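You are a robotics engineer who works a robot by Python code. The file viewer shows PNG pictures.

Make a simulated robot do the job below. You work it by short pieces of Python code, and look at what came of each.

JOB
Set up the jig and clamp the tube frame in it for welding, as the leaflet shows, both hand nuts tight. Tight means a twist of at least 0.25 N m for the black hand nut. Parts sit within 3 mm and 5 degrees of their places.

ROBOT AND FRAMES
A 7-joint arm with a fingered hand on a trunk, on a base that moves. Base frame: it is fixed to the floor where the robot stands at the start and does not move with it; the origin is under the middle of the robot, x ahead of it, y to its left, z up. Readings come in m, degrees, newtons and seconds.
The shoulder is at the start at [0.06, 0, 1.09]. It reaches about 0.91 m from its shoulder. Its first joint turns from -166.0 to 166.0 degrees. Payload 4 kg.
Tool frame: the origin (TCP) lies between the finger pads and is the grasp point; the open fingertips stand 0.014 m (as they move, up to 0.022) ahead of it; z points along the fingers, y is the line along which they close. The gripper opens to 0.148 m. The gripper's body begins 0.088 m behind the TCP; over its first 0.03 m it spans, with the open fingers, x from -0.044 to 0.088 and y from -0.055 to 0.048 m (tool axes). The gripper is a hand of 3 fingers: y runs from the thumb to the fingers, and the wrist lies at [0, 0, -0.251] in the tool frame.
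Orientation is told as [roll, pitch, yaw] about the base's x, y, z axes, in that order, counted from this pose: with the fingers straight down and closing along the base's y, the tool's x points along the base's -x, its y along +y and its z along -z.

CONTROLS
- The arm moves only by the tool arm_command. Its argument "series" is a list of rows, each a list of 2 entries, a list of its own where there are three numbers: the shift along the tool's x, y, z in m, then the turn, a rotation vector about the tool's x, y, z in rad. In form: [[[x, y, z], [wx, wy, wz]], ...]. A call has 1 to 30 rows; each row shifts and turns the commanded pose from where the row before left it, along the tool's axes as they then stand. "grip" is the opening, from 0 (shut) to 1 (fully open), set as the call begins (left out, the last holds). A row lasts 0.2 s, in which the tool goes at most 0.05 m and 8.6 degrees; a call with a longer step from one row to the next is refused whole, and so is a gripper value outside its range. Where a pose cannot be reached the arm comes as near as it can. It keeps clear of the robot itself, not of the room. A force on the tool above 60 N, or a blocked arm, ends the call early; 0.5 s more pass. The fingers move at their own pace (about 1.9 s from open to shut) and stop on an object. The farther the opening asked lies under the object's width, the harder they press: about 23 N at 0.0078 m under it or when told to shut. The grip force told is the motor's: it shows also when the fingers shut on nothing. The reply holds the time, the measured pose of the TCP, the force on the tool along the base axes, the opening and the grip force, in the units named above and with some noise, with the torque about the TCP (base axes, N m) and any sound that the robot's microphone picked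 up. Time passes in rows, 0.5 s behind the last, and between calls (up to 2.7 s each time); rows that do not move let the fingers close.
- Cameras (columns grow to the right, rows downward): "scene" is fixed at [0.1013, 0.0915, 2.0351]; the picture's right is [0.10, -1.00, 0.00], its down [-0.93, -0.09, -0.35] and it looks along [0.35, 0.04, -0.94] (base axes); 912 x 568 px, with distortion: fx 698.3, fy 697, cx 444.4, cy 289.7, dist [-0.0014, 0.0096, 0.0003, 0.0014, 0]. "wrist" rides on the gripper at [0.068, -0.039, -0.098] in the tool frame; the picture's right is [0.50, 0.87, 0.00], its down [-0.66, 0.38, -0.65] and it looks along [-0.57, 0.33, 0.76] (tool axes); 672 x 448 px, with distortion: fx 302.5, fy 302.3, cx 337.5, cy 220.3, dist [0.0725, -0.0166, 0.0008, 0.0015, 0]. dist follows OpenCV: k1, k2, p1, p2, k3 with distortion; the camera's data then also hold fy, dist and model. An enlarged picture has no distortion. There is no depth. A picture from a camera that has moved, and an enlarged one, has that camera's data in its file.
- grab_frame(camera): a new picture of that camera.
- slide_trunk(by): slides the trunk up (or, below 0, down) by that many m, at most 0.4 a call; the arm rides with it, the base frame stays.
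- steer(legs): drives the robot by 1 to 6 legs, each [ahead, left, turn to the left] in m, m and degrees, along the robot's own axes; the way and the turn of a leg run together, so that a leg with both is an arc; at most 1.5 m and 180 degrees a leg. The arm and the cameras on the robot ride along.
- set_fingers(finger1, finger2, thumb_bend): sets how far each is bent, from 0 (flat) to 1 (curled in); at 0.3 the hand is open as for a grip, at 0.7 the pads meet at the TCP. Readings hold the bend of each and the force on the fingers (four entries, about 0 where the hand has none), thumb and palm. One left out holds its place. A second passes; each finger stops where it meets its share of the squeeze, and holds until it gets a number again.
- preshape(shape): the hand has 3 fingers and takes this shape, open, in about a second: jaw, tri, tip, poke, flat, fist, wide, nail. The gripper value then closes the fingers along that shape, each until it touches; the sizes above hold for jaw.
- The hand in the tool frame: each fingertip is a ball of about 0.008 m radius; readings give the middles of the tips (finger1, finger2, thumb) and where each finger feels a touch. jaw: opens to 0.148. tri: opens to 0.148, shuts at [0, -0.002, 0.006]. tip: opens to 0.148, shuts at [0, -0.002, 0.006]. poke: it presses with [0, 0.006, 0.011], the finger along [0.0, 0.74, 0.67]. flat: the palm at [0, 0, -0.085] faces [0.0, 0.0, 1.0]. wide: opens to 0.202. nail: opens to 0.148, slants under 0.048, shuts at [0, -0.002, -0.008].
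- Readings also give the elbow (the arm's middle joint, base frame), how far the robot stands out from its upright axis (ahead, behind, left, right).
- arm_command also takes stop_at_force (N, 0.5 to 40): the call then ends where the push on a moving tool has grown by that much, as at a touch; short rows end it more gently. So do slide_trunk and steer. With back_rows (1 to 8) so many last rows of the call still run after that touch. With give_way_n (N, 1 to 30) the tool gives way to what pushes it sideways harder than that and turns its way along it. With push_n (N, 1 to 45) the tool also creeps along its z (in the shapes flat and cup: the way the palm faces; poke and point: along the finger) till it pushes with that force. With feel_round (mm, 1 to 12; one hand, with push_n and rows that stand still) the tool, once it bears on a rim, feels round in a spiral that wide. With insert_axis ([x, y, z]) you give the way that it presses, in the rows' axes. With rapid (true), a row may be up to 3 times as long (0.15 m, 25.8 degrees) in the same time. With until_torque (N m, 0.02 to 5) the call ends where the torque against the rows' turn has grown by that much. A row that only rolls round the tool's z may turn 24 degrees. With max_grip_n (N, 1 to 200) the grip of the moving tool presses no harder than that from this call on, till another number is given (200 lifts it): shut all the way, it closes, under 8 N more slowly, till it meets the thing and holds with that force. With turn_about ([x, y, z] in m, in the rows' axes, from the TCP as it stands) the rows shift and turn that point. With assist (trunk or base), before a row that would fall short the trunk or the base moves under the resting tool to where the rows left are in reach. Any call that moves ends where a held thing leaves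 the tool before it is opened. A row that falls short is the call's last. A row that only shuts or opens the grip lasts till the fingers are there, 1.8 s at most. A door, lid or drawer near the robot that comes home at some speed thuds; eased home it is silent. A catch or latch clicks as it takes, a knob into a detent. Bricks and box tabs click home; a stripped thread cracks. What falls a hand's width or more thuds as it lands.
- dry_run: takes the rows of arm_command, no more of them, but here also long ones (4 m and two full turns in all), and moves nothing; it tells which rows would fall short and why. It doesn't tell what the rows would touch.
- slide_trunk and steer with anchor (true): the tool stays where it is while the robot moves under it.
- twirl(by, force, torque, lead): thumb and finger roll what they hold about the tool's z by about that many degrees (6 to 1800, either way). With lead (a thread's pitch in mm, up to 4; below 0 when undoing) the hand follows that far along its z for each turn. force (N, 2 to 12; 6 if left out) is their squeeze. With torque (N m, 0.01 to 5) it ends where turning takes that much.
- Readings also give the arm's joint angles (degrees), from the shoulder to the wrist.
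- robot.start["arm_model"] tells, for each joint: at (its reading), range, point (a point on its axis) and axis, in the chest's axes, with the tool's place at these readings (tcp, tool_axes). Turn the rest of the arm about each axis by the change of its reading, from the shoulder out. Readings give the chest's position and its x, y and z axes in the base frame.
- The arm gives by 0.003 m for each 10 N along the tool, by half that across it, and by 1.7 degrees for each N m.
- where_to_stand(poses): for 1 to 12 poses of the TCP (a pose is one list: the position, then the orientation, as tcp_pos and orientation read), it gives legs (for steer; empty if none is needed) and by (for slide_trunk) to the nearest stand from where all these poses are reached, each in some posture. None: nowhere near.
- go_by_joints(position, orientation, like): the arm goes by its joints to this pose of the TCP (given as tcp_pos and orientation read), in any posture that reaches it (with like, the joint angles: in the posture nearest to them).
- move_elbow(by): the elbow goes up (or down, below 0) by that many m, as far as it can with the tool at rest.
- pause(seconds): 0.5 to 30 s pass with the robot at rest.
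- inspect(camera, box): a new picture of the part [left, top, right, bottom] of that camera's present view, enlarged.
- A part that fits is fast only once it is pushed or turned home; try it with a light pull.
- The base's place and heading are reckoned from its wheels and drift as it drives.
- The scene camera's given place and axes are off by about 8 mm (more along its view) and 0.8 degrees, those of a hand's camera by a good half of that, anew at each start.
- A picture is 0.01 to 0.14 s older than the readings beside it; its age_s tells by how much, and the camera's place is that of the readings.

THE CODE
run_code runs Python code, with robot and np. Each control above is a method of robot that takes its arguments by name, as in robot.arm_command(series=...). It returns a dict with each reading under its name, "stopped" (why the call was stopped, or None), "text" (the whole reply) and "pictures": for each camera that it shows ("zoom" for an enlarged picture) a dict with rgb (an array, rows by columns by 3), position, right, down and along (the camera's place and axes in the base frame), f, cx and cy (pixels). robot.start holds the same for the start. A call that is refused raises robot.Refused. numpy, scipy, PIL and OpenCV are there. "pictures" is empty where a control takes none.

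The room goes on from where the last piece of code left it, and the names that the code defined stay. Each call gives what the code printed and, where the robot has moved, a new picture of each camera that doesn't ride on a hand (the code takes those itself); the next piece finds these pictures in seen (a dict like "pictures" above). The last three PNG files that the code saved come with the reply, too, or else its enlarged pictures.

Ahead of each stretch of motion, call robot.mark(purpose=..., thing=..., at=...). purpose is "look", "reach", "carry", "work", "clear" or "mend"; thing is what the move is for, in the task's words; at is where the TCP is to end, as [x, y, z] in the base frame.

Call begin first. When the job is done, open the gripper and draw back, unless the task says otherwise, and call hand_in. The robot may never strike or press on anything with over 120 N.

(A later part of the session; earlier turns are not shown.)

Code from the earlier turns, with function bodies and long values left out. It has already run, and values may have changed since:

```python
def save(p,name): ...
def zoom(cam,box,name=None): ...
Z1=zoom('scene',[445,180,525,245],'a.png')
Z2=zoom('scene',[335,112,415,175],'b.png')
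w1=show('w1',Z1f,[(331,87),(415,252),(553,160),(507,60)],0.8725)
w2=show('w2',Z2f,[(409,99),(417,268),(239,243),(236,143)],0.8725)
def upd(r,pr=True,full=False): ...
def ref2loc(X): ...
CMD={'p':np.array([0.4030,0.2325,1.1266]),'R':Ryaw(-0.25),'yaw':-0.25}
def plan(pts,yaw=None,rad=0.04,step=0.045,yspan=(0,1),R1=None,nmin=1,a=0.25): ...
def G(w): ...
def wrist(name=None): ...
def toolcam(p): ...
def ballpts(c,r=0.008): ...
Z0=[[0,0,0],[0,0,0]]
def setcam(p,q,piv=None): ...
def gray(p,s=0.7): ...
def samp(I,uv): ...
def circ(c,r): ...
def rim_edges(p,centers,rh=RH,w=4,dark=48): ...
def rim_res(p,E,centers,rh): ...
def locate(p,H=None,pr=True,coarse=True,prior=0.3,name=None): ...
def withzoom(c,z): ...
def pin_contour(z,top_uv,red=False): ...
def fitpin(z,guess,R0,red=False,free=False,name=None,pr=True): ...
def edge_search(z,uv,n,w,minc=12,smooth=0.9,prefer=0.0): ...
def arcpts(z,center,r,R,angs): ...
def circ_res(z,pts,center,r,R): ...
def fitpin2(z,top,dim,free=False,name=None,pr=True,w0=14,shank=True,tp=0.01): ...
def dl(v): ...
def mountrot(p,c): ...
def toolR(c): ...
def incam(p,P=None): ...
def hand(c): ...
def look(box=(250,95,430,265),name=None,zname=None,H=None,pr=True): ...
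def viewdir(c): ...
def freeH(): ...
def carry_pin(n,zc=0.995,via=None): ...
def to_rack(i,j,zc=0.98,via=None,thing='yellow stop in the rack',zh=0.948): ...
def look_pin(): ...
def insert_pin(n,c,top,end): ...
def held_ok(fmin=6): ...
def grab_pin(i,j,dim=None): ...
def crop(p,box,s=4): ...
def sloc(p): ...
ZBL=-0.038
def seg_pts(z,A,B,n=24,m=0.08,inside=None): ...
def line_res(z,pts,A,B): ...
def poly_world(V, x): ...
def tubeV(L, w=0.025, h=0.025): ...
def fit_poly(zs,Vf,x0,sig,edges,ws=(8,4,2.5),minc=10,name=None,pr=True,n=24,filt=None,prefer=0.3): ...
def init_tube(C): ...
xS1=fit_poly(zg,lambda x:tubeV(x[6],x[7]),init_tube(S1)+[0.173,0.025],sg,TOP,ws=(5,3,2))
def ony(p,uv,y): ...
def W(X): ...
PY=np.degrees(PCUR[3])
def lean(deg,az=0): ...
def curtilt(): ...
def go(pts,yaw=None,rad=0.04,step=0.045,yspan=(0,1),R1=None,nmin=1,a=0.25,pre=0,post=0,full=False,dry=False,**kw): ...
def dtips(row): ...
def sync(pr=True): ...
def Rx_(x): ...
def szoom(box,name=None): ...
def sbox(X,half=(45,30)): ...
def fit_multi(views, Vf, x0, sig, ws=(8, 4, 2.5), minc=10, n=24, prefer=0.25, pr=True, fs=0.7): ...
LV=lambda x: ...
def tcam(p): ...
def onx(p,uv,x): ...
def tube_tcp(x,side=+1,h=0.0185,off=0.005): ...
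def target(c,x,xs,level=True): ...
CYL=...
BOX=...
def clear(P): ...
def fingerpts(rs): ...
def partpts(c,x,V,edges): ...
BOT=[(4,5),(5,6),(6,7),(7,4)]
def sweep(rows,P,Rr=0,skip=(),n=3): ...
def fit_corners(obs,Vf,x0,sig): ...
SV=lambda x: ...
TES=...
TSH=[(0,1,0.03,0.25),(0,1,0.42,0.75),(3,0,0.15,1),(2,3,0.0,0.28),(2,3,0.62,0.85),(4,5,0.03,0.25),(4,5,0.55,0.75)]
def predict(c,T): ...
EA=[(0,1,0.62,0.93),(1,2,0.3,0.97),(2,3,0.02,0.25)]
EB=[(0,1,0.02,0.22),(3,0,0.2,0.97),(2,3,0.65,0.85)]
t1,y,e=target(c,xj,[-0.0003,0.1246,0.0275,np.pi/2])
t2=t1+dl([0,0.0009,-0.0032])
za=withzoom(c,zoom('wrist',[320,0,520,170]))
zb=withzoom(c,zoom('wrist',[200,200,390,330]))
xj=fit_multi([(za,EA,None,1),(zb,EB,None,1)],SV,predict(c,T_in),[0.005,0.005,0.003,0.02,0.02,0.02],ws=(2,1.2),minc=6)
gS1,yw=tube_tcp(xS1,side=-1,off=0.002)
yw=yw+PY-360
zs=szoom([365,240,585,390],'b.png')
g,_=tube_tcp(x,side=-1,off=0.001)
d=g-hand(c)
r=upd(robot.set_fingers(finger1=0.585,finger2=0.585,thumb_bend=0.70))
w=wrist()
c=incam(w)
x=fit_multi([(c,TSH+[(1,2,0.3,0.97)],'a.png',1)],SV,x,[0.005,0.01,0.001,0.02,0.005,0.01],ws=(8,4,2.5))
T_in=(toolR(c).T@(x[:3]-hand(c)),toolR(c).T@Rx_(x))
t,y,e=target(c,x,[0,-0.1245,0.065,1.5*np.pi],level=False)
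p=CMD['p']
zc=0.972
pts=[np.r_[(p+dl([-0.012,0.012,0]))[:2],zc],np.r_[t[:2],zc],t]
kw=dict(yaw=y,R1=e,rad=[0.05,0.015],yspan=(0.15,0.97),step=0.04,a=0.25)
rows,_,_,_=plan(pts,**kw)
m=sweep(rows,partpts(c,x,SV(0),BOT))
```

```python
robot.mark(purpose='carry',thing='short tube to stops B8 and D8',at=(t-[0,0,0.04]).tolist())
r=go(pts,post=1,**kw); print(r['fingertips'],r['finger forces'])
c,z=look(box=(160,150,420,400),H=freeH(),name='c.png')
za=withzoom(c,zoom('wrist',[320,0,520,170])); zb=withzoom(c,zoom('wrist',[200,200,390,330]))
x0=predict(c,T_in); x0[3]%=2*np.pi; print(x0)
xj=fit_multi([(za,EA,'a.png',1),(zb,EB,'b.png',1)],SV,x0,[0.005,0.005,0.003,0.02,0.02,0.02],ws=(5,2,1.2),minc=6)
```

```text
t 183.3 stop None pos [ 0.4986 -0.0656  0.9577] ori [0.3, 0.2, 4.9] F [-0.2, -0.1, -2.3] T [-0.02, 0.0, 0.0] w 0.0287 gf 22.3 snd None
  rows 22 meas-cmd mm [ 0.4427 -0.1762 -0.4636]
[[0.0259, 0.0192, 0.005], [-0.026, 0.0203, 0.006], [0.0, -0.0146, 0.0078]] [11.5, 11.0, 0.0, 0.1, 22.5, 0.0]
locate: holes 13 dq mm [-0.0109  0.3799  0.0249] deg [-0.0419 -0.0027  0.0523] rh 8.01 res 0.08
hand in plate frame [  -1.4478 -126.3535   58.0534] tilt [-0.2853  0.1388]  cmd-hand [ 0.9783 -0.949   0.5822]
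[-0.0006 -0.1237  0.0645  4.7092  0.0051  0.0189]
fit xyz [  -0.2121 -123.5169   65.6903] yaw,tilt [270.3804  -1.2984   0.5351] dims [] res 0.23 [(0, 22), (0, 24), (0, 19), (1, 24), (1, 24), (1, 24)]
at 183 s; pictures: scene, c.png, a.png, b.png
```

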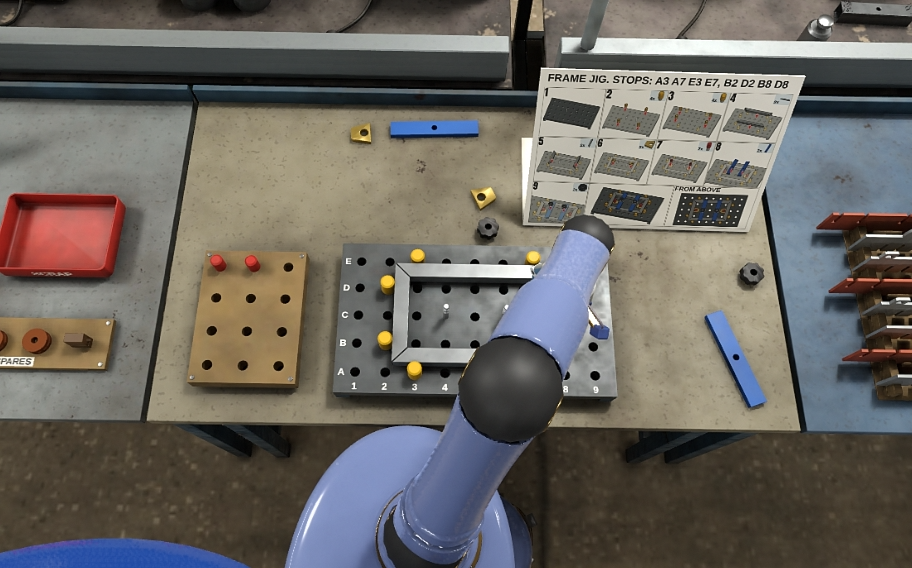

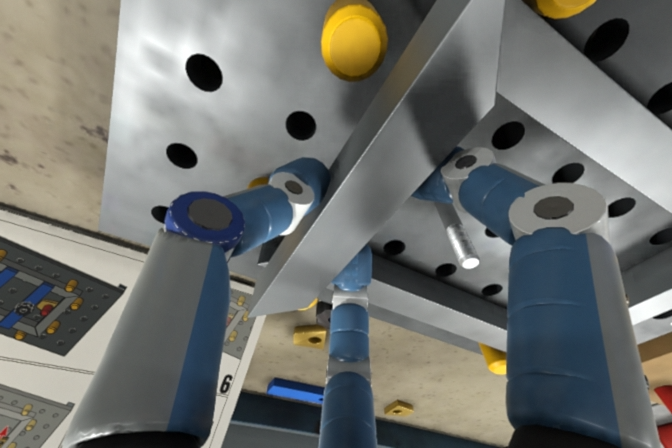

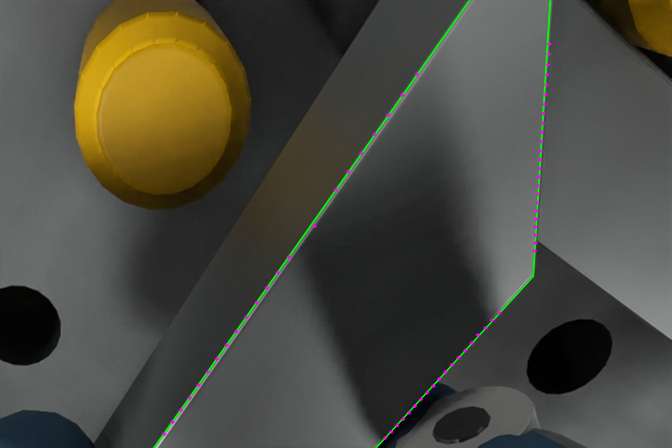

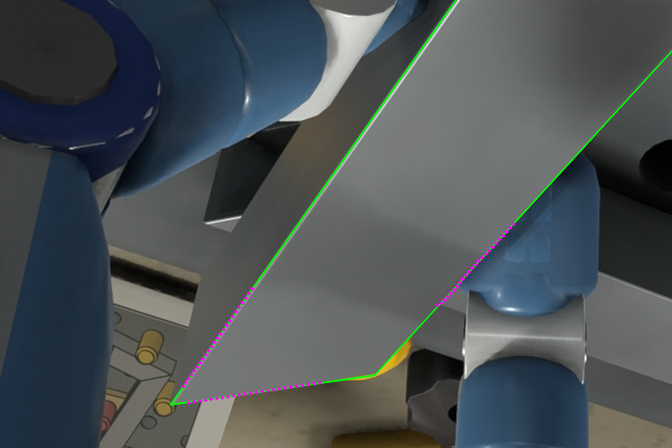

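```python
xm=0.5*(xj+x0)
t1,y,e=target(c,xm,[-0.0003,-0.1248,0.0275,1.5*np.pi]); print(t1,y,np.degrees(e))
T_in=(toolR(c).T@(xm[:3]-hand(c)),toolR(c).T@Rx_(xm))
t2=t1+dl([0,-0.0007,-0.0032])
pts=[t1+[0,0,0.031],t1,t2]; kw=dict(yaw=y,R1=e,rad=[0.003,0.002],step=0.004,yspan=(0,0.2),a=0.1)
robot.mark(purpose='carry',thing='short tube against stops B8 and D8',at=t2.tolist())
r=go(pts,stop_at_force=5,post=2,**kw)
print(r.get('mean force'),r['fingertips'],r['finger forces'])
c,z=look(box=(160,150,420,400),H=freeH(),name='c.png')
za=withzoom(c,zoom('wrist',[320,0,520,170])); zb=withzoom(c,zoom('wrist',[200,200,390,330]))
save(za,'a.png'); save(zb,'b.png'); print(predict(c,T_in))
```

```text
[ 0.4984 -0.0667  0.9206] 4.819189157872214 [-0.7648 -0.5692  0.    ]
t 186.3 stop None pos [ 0.4991 -0.0671  0.9192] ori [-0.9, -0.3, 4.8] F [-0.4, -0.8, -1.7] T [0.01, -0.02, -0.01] w 0.0287 gf 22.4 snd None
  rows 14 meas-cmd mm [0.5982 0.2919 1.781 ]
[-0.47, -0.38, -1.6] [[0.0259, 0.0192, 0.005], [-0.026, 0.0203, 0.006], [0.0, -0.0146, 0.0078]] [11.7, 10.7, 0.0, 0.1, 22.7, 0.0]
locate: holes 8 dq mm [-0.6941  1.2885 -1.0843] deg [-0.0379  0.0523 -0.0669] rh 8.03 res 0.088
hand in plate frame [  -0.3919 -127.7262   18.4462] tilt [ 0.2638 -0.827 ]  cmd-hand [ 0.1574 -1.636  -0.5553]
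[ 0.0006 -0.1249  0.0254 -1.57    0.0008 -0.0027]
at 186 s; pictures: scene, c.png, a.png, b.png
```

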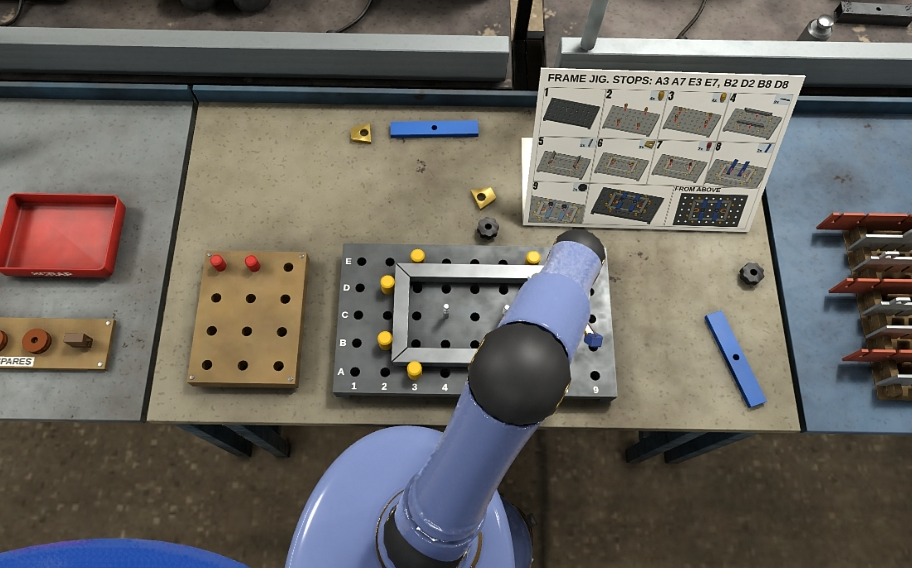

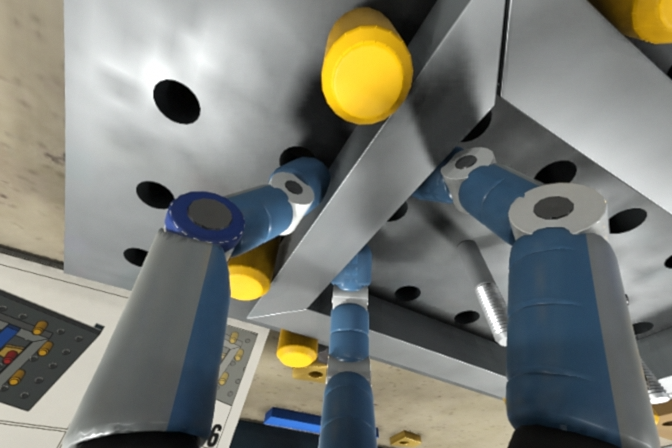

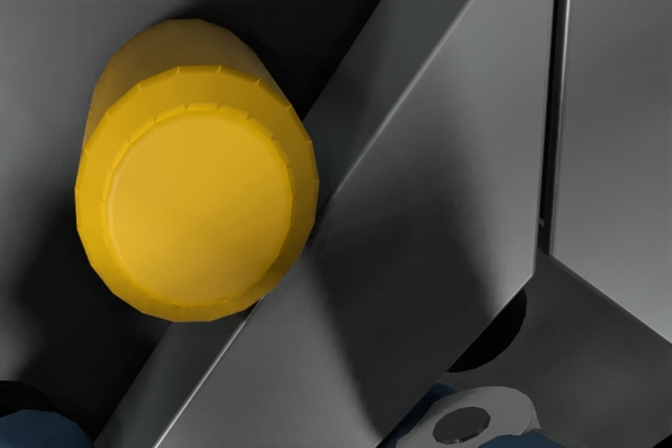

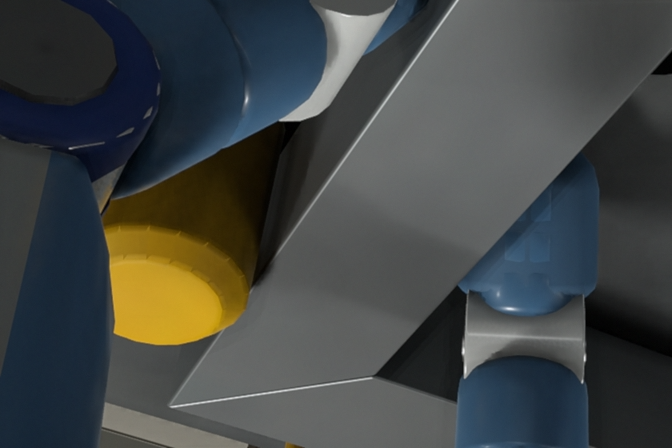

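```python
r=go([CMD['p']+dl([-0.0003,0,-0.001])],nmin=1)
robot.mark(purpose='clear',thing='short tube at stops B8 and D8',at=CMD['p'].tolist())
r=upd(robot.set_fingers(thumb_bend=0.50)); print(r['fingertips'],r['finger forces'])
r=upd(robot.set_fingers(finger1=0.535,finger2=0.535)); print(r['fingertips'],r['finger forces'])
BOX['tubeR']=(-0.087,0.087,-0.138,-0.113,0.025)
def spV(x=None,b=0.0215,n=0.0125,l=0.038,s0=0.012):
    # origin: middle of the hole on the top face; nose along +x
    if x is not None and len(x)>6: b,n,l=x[6:9]
    T=[[-s0,b,0],[-s0,-b,0],[l-s0,-n,0],[l-s0,n,0]]
    return np.array(T+[[a,b_,-0.010] for a,b_,_ in T])
SPE=[(0,1),(1,2,0.05,0.85),(2,3,0.2,0.8),(3,0,0.15,0.95)]
def init_sp(C,hc):
    C=ref2loc(C); h=ref2loc(hc); d=C[2:].mean(0)-C[:2].mean(0); return [h[0],h[1],ZBL+0.010,np.arctan2(d[1],d[0]),0,0,0.0215,0.0125,0.038]
sg=[0.01,0.01,1e-6,0.1,1e-6,1e-6,0.003,0.003,0.003]
xw1=fit_multi([(sloc(Z1),SPE,'a.png',1)],spV,init_sp(w1,[0.7354,0.0714,0.8725]),sg,ws=(4,2,1.5))
xw2=fit_multi([(sloc(Z2),SPE,'b.png',1)],spV,init_sp(w2,[0.853,0.31,0.8725]),sg,ws=(4,2,1.5))
print(ref2loc([0.7354,0.0714,0.8725]),ref2loc([0.853,0.31,0.8725]))
```

```text
t 186.9 stop None pos [ 0.498  -0.0678  0.9186] ori [-0.9, -0.4, 4.8] F [-0.2, -0.2, -0.1] T [0.08, -0.02, 0.0] w 0.0287 gf 22.4 snd None
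  rows 1 meas-cmd mm [-0.2028 -0.3834  2.181 ]
t 188.1 stop None pos [ 0.4983 -0.0621  0.9178] ori [-0.6, -0.1, 5.1] F [-1.2, 13.7, 1.4] T [0.13, 0.05, 0.02] w 0.0528 gf 7.8 snd None
[[0.0264, 0.0138, 0.0063], [-0.0245, 0.0125, 0.0043], [0.0002, -0.0479, 0.0075]] [6.5, 7.7, 0.1, 0.0, 0.0, 0.0]
t 189.5 stop None pos [ 0.499  -0.0653  0.9179] ori [-0.7, -0.2, 4.8] F [-2.0, 4.0, 0.6] T [0.02, 0.03, -0.09] w 0.061 gf 2.1 snd None
[[0.0376, 0.0184, 0.0066], [-0.0374, 0.0198, 0.0075], [0.0002, -0.0479, 0.0075]] [3.8, 0.3, 0.0, 0.1, 0.1, 0.0]
fit xyz [247.3998 -14.3329 -28.    ] yaw,tilt [-65.3092  -0.       0.    ] dims [21.8699 12.7154 37.5266] res 0.11 [(0, 24), (0, 24), (0, 24), (0, 24)]
fit xyz [384.8577 213.5253 -28.    ] yaw,tilt [95.4098 -0.     -0.    ] dims [21.4718 12.9377 37.622 ] res 0.1 [(0, 24), (0, 24), (0, 24), (0, 24)]
[ 0.2475 -0.0145 -0.0279] [ 0.3849  0.2133 -0.0279]
at 189 s; pictures: scene, a.png, b.png
```

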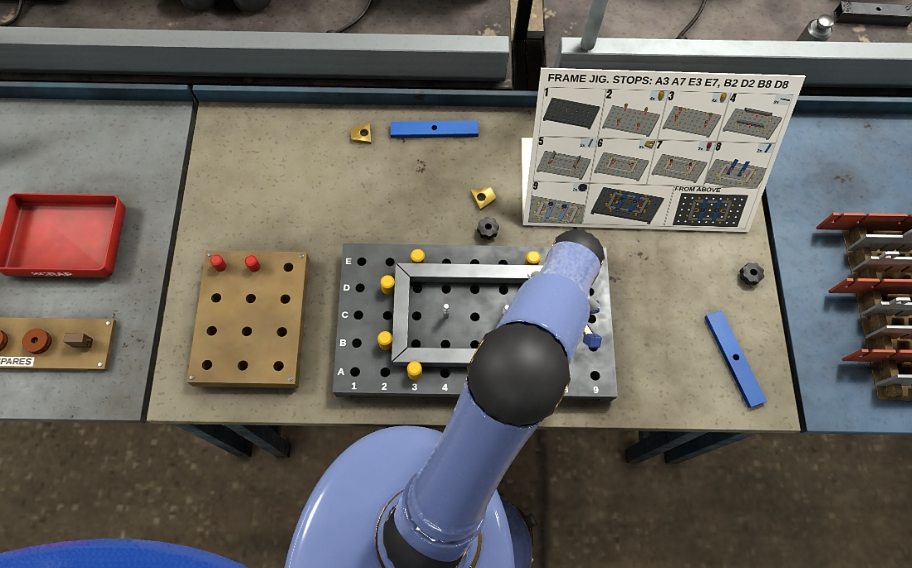

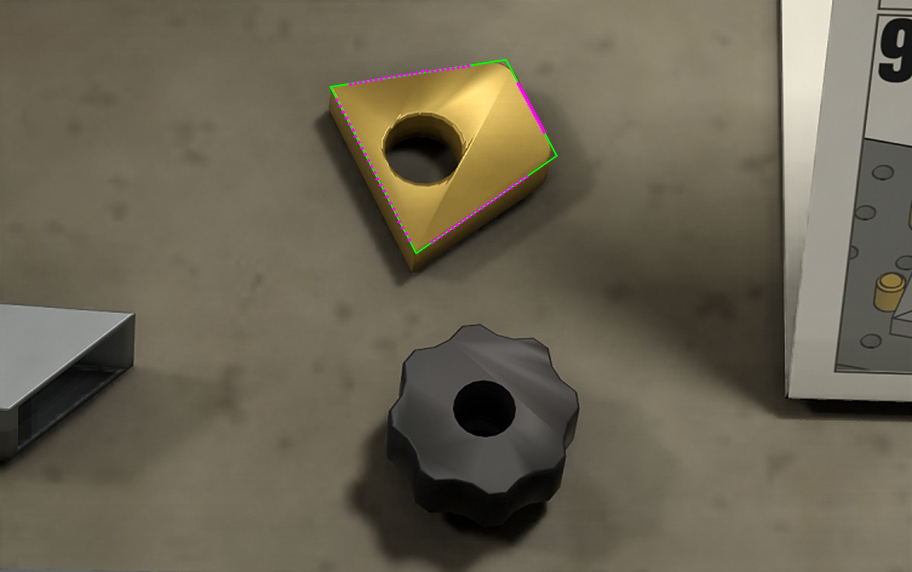

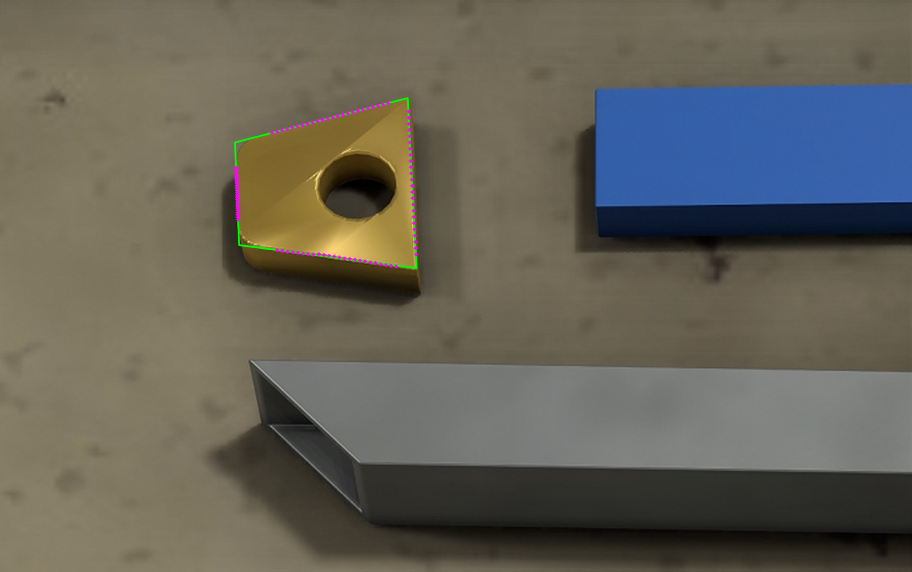

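```python
r=upd(robot.arm_command(series=[Z0],grip=G(0.078))); print(r['fingertips'],r['finger forces'])
spD=lambda x=None:spV(None,0.0217,0.0128,0.0376)
CYL.append((np.array([0.1803,-0.0258]),0.02,-0.016))
def sp_tcp(x,h=0.0138):
    n=np.array([np.cos(x[3]),np.sin(x[3]),0]); return np.r_[x[:2],x[2]-0.010+h]+n*(-0.0062), np.degrees(x[3])-90
gw1,yw=sp_tcp(xw1); yw+=PY; print(gw1,yw)
OFF=np.array([0.0005,-0.0015,-0.0003])
p=CMD['p']; zc=0.98
pts=[[p[0],p[1],zc],W([0.15,-0.02,0.08]),np.r_[W(gw1)[:2],zc],W(gw1+[0,0,0.028])]; kw=dict(yaw=yw,R1=np.zeros(3),rad=[0.025,0.06,0.05],yspan=(0.09,0.9),a=0.2)
rows,_,_,_=plan(pts+[W(gw1)],**dict(kw,rad=[0.025,0.06,0.05,0.01],yspan=(0.08,0.84))); print(len(rows)); m=sweep(rows[:],*fingerpts([50,50,50]),skip=('plate',),n=6)
rows,_,_,_=plan(pts,**kw); print(len(rows)); sweep(rows[:],*fingerpts([50,50,50]),skip=('plate',),n=6)
```

```text
t 190.3 stop None pos [ 0.4975 -0.0659  0.918 ] ori [-0.8, -0.3, 4.8] F [0.7, 0.6, 1.3] T [0.02, -0.02, 0.02] w 0.0785 gf 0.1 snd None
[[0.0407, 0.024, 0.0059], [-0.0403, 0.0231, 0.006], [-0.0003, -0.0466, 0.0061]] [0.1, 0.1, 0.0, 0.0, 0.0, 0.0]
[ 0.2448 -0.0087 -0.0242] -150.58340517305683
34
clearance [('tubeR', (0.0005, 0)), ('tubeA', (0.0074, 0)), ('tubeE', (0.0095, 0)), ('cyl9', (0.0124, 9)), ('cyl12', (0.0133, 33)), ('leaflet', (0.0162, 33))]
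32
clearance [('tubeR', (0.0005, 0)), ('tubeA', (0.0074, 0)), ('tubeE', (0.0095, 0)), ('cyl9', (0.0125, 9)), ('cyl12', (0.0171, 31)), ('leaflet', (0.0224, 31))]
at 190 s; pictures: scene
```

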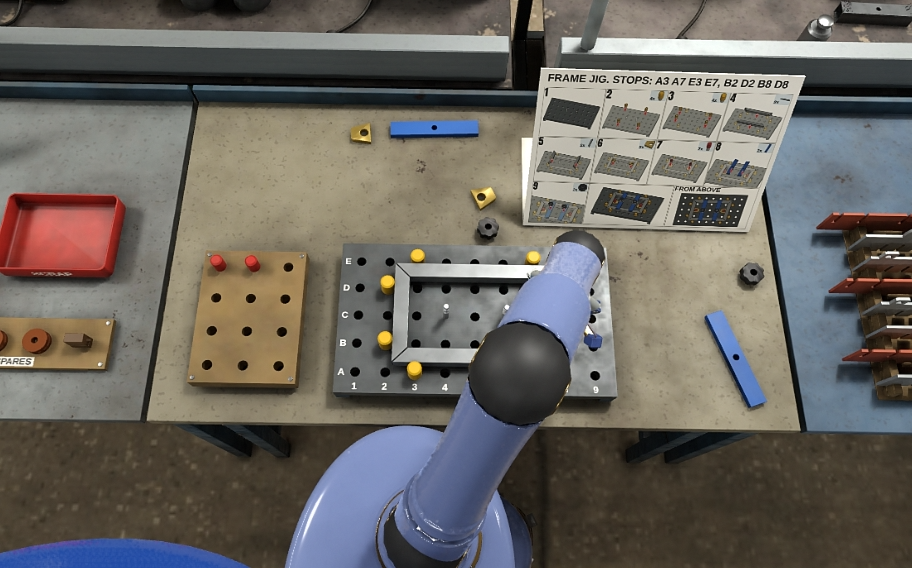

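```python
pts[0]=[p[0],p[1]+0.003,zc]
kw=dict(yaw=yw,R1=np.zeros(3),rad=[0.025,0.06,0.05],yspan=(0.10,0.985),a=0.14)
rows,_,_,_=plan(pts,**kw); print(len(rows)); sweep(rows[:],*fingerpts([48,48,48]),skip=('plate',),n=6)
assert len(rows)<=30
robot.mark(purpose='reach',thing='near brass block',at=W(gw1).tolist())
r=go(pts,grip=G(0.082),**kw); print(r['fingertips'],r['joint angles'])
c,z=look(box=(240,80,440,240),H=freeH(),name='b.png')
x=fit_multi([(z,SPE,'a.png',1)],spD,xw1[:6],[0.01,0.01,0.002,0.05,0.002,0.002],ws=(6,3,1.5))
zs=szoom([365,240,585,390],'c.png')
```

```text
26
clearance [('tubeR', (-0.0004, 0)), ('tubeA', (0.0088, 0)), ('tubeE', (0.0109, 0)), ('cyl9', (0.0126, 7)), ('cyl12', (0.0172, 25)), ('leaflet', (0.0225, 25))]
t 195.9 stop None pos [0.734  0.0727 0.904 ] ori [0.1, -0.3, -150.7] F [-0.2, 0.0, -0.2] T [-0.02, -0.02, -0.01] w 0.0812 gf 0.1 snd None
  rows 26 meas-cmd mm [0.5936 1.1326 0.9719]
[[0.0424, 0.0255, 0.0057], [-0.0423, 0.0245, 0.0056], [0.0005, -0.0498, 0.0057]] [-5.9, 56.9, -18.1, 57.3, 16.2, 68.1, 50.0]
locate: holes 4 dq mm [ 0.2081  2.1497 -1.3914] deg [ 0.2171  0.0145 -0.0656] rh 7.86 res 0.095
hand in plate frame [246.2621  -7.325    4.2251] tilt [-0.1808  0.0833]  cmd-hand [-0.8339 -2.9897 -0.7251]
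fit xyz [249.9513 -13.6656 -28.6138] yaw,tilt [-65.3249   0.8153  -0.0203] dims [] res 0.12 [(0, 23), (0, 24), (0, 24), (0, 24)]
at 196 s; pictures: scene, b.png, a.png, c.png
```

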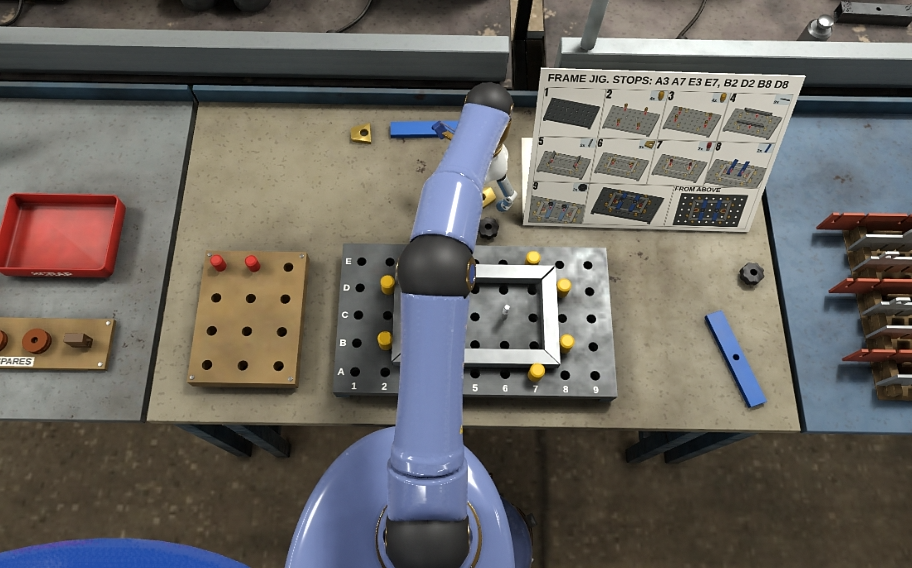

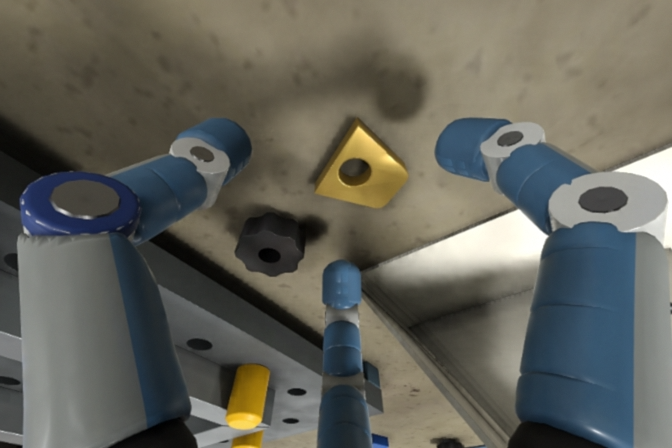

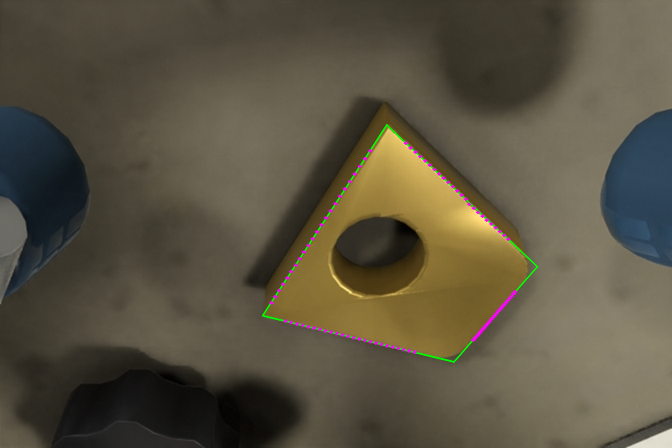

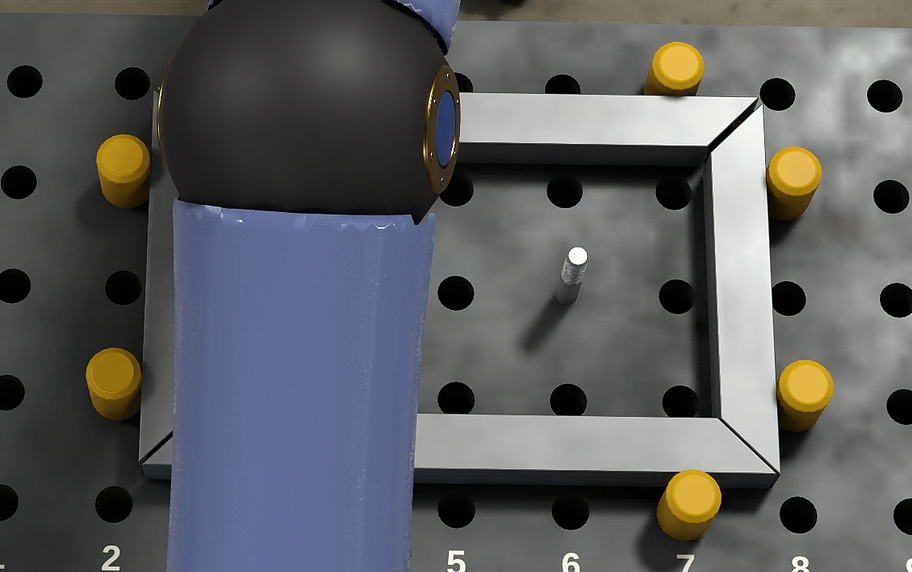

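```python
xR=fit_multi([(zs,[(0,1,0.02,0.15),(0,1,0.35,0.65),(2,3),(1,2),(3,0)],None,1)],SV,[-0.0012,-0.126,0.025,1.5*np.pi,0,0],[0.01,0.01,1e-6,0.02,1e-6,1e-6],ws=(3,2))
x[2]=-0.0283; x[0]-=0.0001
g,_=sp_tcp(x); d=g-hand(c); print(d)
t=CMD['p']+dl(d)
robot.mark(purpose='reach',thing='near brass block',at=t.tolist())
r=go([t+[0,0,0.016],t-[0,0,0.0015]],rad=0.006,step=0.004,a=0.15,stop_at_force=2.5,max_grip_n=10)
if r['stopped']: sync()
print(r['fingertips'],r['finger forces'],r.get('touch'))
c,z=look(box=(240,110,440,270),H=freeH(),name='b.png')
x=fit_multi([(z,SPE,'a.png',1)],spD,x,[0.01,0.01,0.002,0.05,0.002,0.002],ws=(6,3,1.5)); print((x[:3]-hand(c))@toolR(c)*1000)
```

```text
fit xyz [  -1.7007 -126.1116   25.    ] yaw,tilt [270.0804   0.       0.    ] dims [] res 0.08 [(0, 24), (0, 24), (0, 24), (0, 24), (0, 24)]
[ 0.001  -0.0007 -0.0287]
t 198.5 stop stopped in row 9: the force on the tool changed by as much as was asked; the commanded pose now lies on the row's line, as far along as the tool got pos [0.7363 0.0716 0.8753] ori [0.2, -0.2, -150.7] F [-0.4, -1.0, 2.2] T [-0.01, -0.11, 0.0] w 0.0814 gf 0.0 snd None
  rows 9 meas-cmd mm [1.8378 0.6544 2.497 ]
sync: moved belief by [0.0699 0.2196 1.7887] deg [ 0.0073  0.0324 -0.0262] meas-cmd [1.7679 0.4349 0.7083]
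[[0.0427, 0.0248, 0.0066], [-0.0423, 0.0245, 0.0056], [0.0005, -0.0498, 0.0057]] [2.1, 0.0, 0.1, 0.0, 0.1, 0.0] [[0.0444, 0.024, 0.0155], None, None]
locate failed too many indices for array: array is 1-dimensional, but 2 were indexed
hand in plate frame [246.0503  -9.4366 -23.6242] tilt [-0.0105  0.004 ]  cmd-hand [ 0.3288 -1.2701 -1.3122]
fit xyz [248.8054 -14.657  -27.7795] yaw,tilt [-65.2679   0.8032  -0.0412] dims [] res 0.1 [(0, 24), (0, 24), (0, 24), (0, 24)]
[0.3232 5.8946 4.1544]
at 198 s; pictures: scene, b.png, a.png
```

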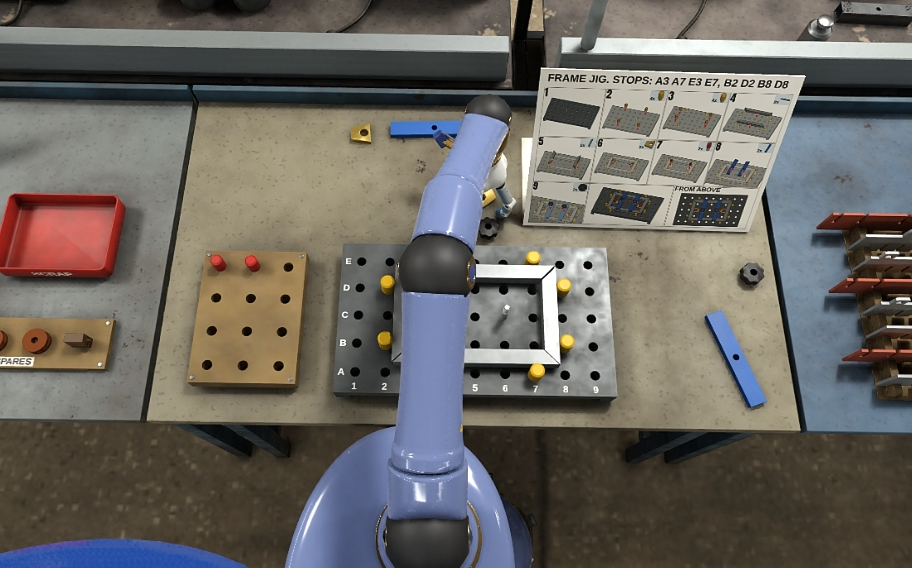

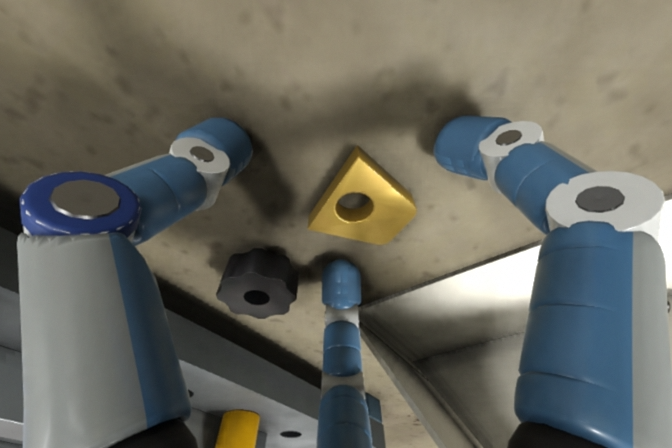

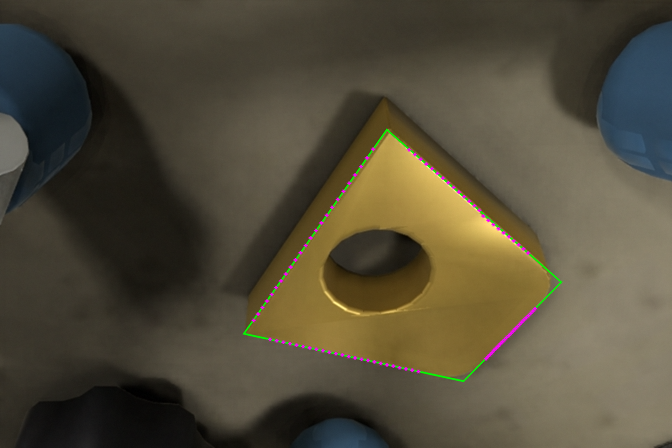

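```python
r=upd(robot.set_fingers(finger1=0.63,finger2=0.63)); print(r['fingertips'],r['finger forces'],r.get('touch'),r['bend'])
w=wrist('b.png'); c=incam(w); z=withzoom(c,zoom('wrist',[240,110,440,270]))
SPH=[(0,1,0.03,0.97),(1,2,0.03,0.3),(1,2,0.7,0.85),(2,3,0.2,0.8),(3,0,0.15,0.35),(3,0,0.7,0.97)]
x=fit_multi([(z,SPH,'a.png',1)],spD,x,[0.01,0.01,0.002,0.05,0.02,0.02],ws=(8,3,1.5)); print((x[:3]-hand(c))@toolR(c)*1000)
```

```text
t 199.7 stop None pos [0.734  0.0711 0.8768] ori [0.4, -0.5, -150.6] F [-0.1, -1.6, 6.7] T [-0.26, 0.14, 0.09] w 0.0639 gf 3.1 snd None
[[0.0367, 0.0212, 0.0072], [-0.0357, 0.022, 0.0077], [0.0005, -0.0498, 0.0057]] [0.0, 5.8, 0.0, 0.0, 0.1, 0.1] [None, [-0.0377, 0.0204, 0.0173], None] [0.52, 0.51, 0.48]
fit xyz [250.7763 -14.3305 -27.1761] yaw,tilt [-65.1474   0.7015  -0.3012] dims [] res 0.08 [(0, 24), (0, 24), (0, 24), (0, 24), (0, 24), (0, 24)]
[1.6671 5.5657 5.9111]
at 200 s; pictures: scene, b.png, a.png
```

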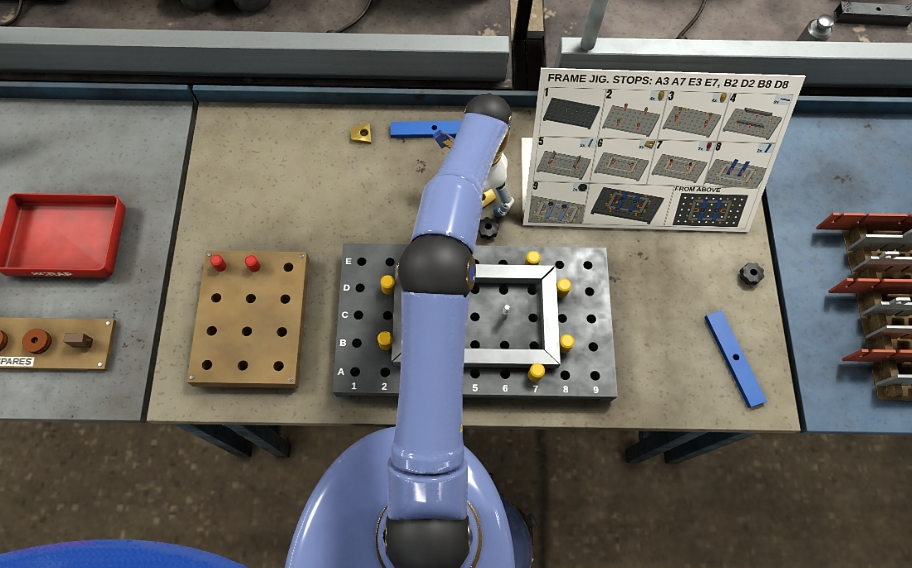

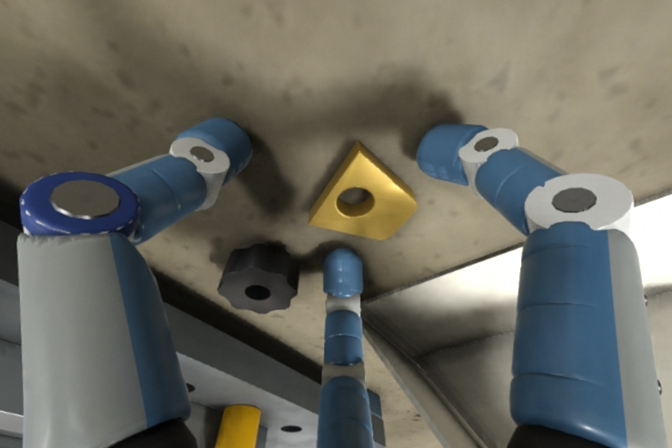

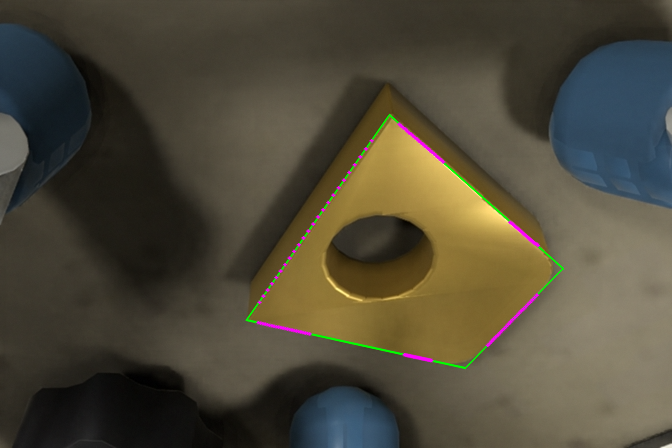

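```python
robot.mark(purpose='mend',thing='near brass block',at=(CMD['p']+[0,0,0.0017]).tolist())
r=go([CMD['p']+[0,0,0.0017]],nmin=1,post=2); print(r['fingertips'],r['finger forces'],r.get('touch'),r['bend'])
if min(r['finger forces'][:2])<2:
    r=upd(robot.set_fingers(finger1=0.63,finger2=0.63)); print(r['fingertips'],r['finger forces'],r.get('touch'),r['bend'])
w=wrist('b.png'); c=incam(w); z=withzoom(c,zoom('wrist',[240,110,440,270]))
x=fit_multi([(z,SPH,'a.png',1)],spD,[0.2488,-0.0147,-0.0278,xw1[3],0,0],[0.01,0.01,0.002,0.05,0.02,0.02],ws=(8,3,1.5)); print((x[:3]-hand(c))@toolR(c)*1000)
```

```text
t 200.3 stop None pos [0.7335 0.0714 0.8761] ori [0.3, -0.5, -150.6] F [0.2, -0.7, 3.7] T [-0.11, 0.06, 0.01] w 0.0635 gf 2.1 snd None
  rows 3 meas-cmd mm [-1.0321  0.2349 -0.1917]
[[0.0367, 0.0212, 0.0072], [-0.0357, 0.0208, 0.0082], [0.0005, -0.0498, 0.0057]] [0.0, 3.2, 0.0, 0.1, 0.1, 0.1] [None, [-0.0358, 0.021, 0.0167], None] [0.52, 0.52, 0.48]
t 201.6 stop None pos [0.7356 0.0716 0.8774] ori [-0.1, -0.2, -150.6] F [0.8, -0.1, -0.2] T [-0.01, -0.04, -0.01] w 0.0543 gf 0.4 snd None
[[0.026, 0.0151, 0.0076], [-0.0294, 0.0173, 0.0074], [0.0005, -0.0498, 0.0057]] [0.4, 0.1, 0.1, 0.0, 0.0, 0.0] [[0.0263, 0.0145, 0.0176], None, None] [0.58, 0.56, 0.48]
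fit xyz [249.0691 -14.8191 -28.5053] yaw,tilt [-65.1798   0.6864  -0.1978] dims [] res 0.1 [(0, 24), (0, 24), (0, 24), (0, 24), (0, 24), (0, 24)]
[0.682  6.4322 5.8188]
at 202 s; pictures: scene, b.png, a.png
```

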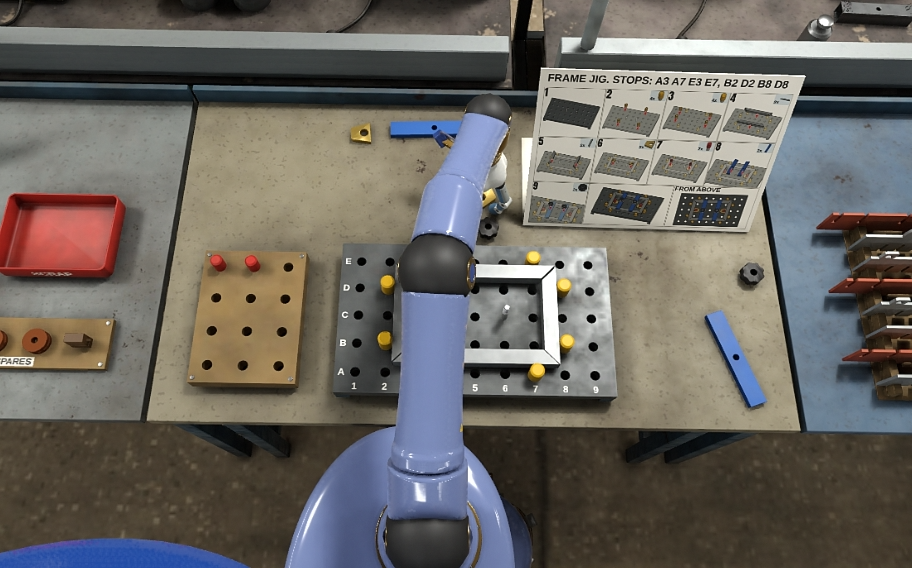

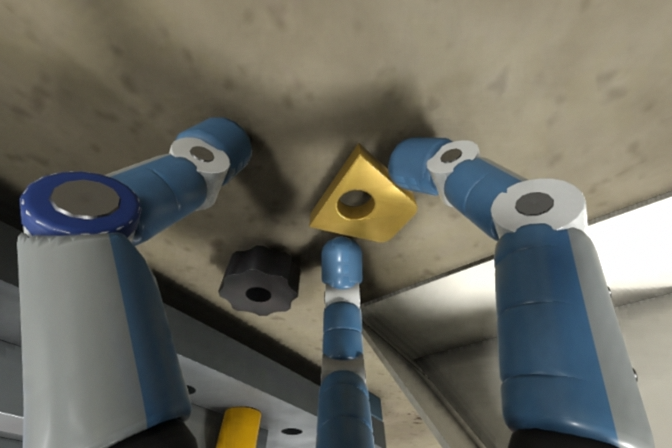

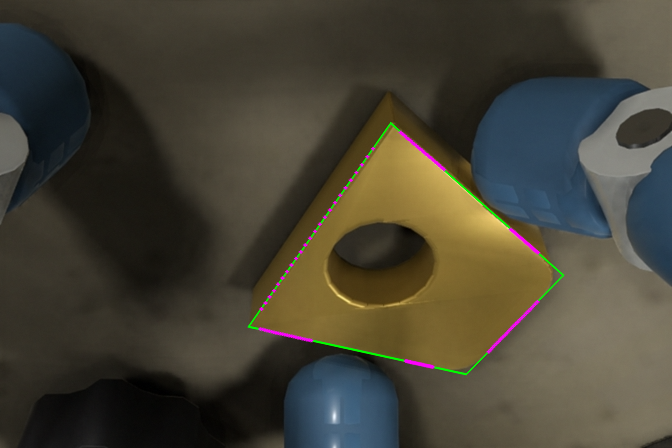

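```python
r=upd(robot.arm_command(series=[Z0]*2)); print(r['fingertips'],r['finger forces'],r.get('touch'),r['bend'])
w=wrist('b.png'); c=incam(w); z=withzoom(c,zoom('wrist',[240,110,440,270]))
x=fit_multi([(z,SPH,'a.png',1)],spD,x,[0.01,0.01,0.002,0.05,0.02,0.02],ws=(8,3,1.5)); print((x[:3]-hand(c))@toolR(c)*1000)
```

```text
t 202.1 stop None pos [0.7356 0.0716 0.8772] ori [-0.1, -0.2, -150.6] F [-0.6, 0.0, -0.6] T [0.02, -0.02, 0.01] w 0.0519 gf 0.0 snd None
[[0.0238, 0.0134, 0.0071], [-0.0281, 0.016, 0.0071], [0.0005, -0.0498, 0.0057]] [0.2, 0.1, 0.0, 0.0, 0.0, 0.0] None [0.59, 0.57, 0.48]
fit xyz [247.6668 -14.8346 -28.4126] yaw,tilt [-63.9494   0.6855  -0.1041] dims [] res 0.09 [(0, 24), (0, 24), (0, 24), (0, 24), (0, 24), (0, 24)]
[-0.6462  5.9281  5.4746]
at 202 s; pictures: scene, b.png, a.png
```

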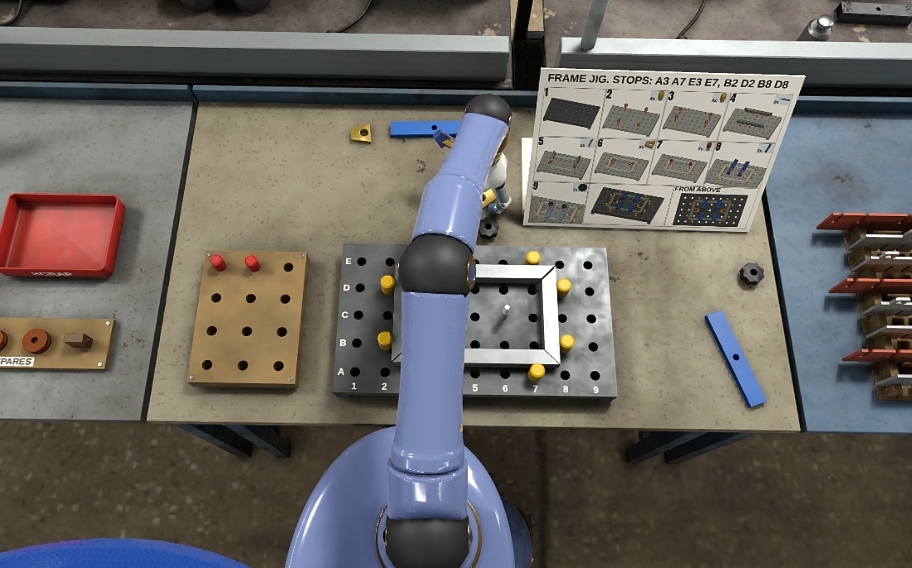

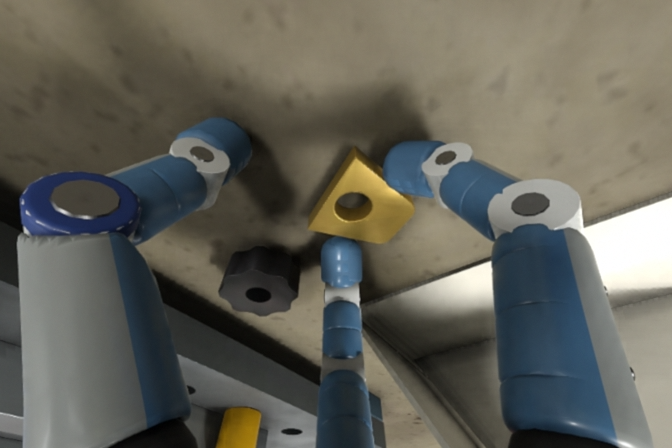

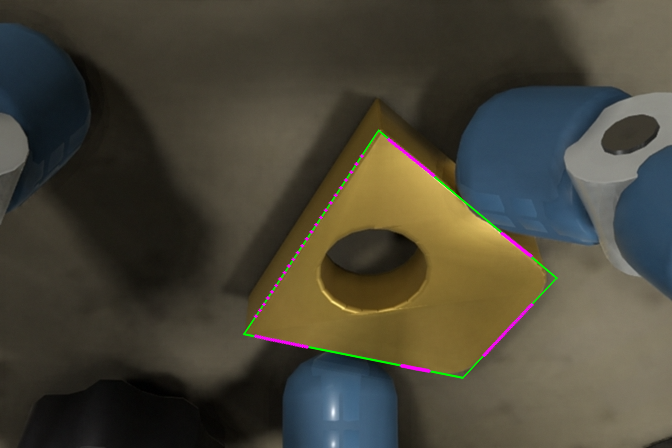

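```python
r=upd(robot.arm_command(series=[Z0]*5)); print(r['fingertips'],r['finger forces'],r.get('touch'),r['bend'])
w=wrist('b.png'); c=incam(w); z=withzoom(c,zoom('wrist',[240,110,440,270]))
x=fit_multi([(z,SPH,'a.png',1)],spD,x,[0.01,0.01,0.002,0.05,0.05,0.05],ws=(12,4,1.5)); print((x[:3]-hand(c))@toolR(c)*1000)
```

```text
t 203.2 stop None pos [0.7356 0.0716 0.8772] ori [-0.1, -0.2, -150.6] F [0.0, 0.7, -0.6] T [0.02, -0.03, 0.03] w 0.0519 gf 0.3 snd None
[[0.0238, 0.0134, 0.0071], [-0.0281, 0.016, 0.0071], [0.0005, -0.0498, 0.0057]] [0.1, 0.1, 0.1, 0.0, 0.0, 0.0] None [0.59, 0.57, 0.48]
fit xyz [247.6187 -14.9544 -28.4938] yaw,tilt [-63.919    0.6343  -0.1448] dims [] res 0.11 [(0, 24), (0, 24), (0, 24), (0, 24), (0, 24), (0, 24)]
[-0.7064  5.9338  5.5438]
at 203 s; pictures: scene, b.png, a.png
```

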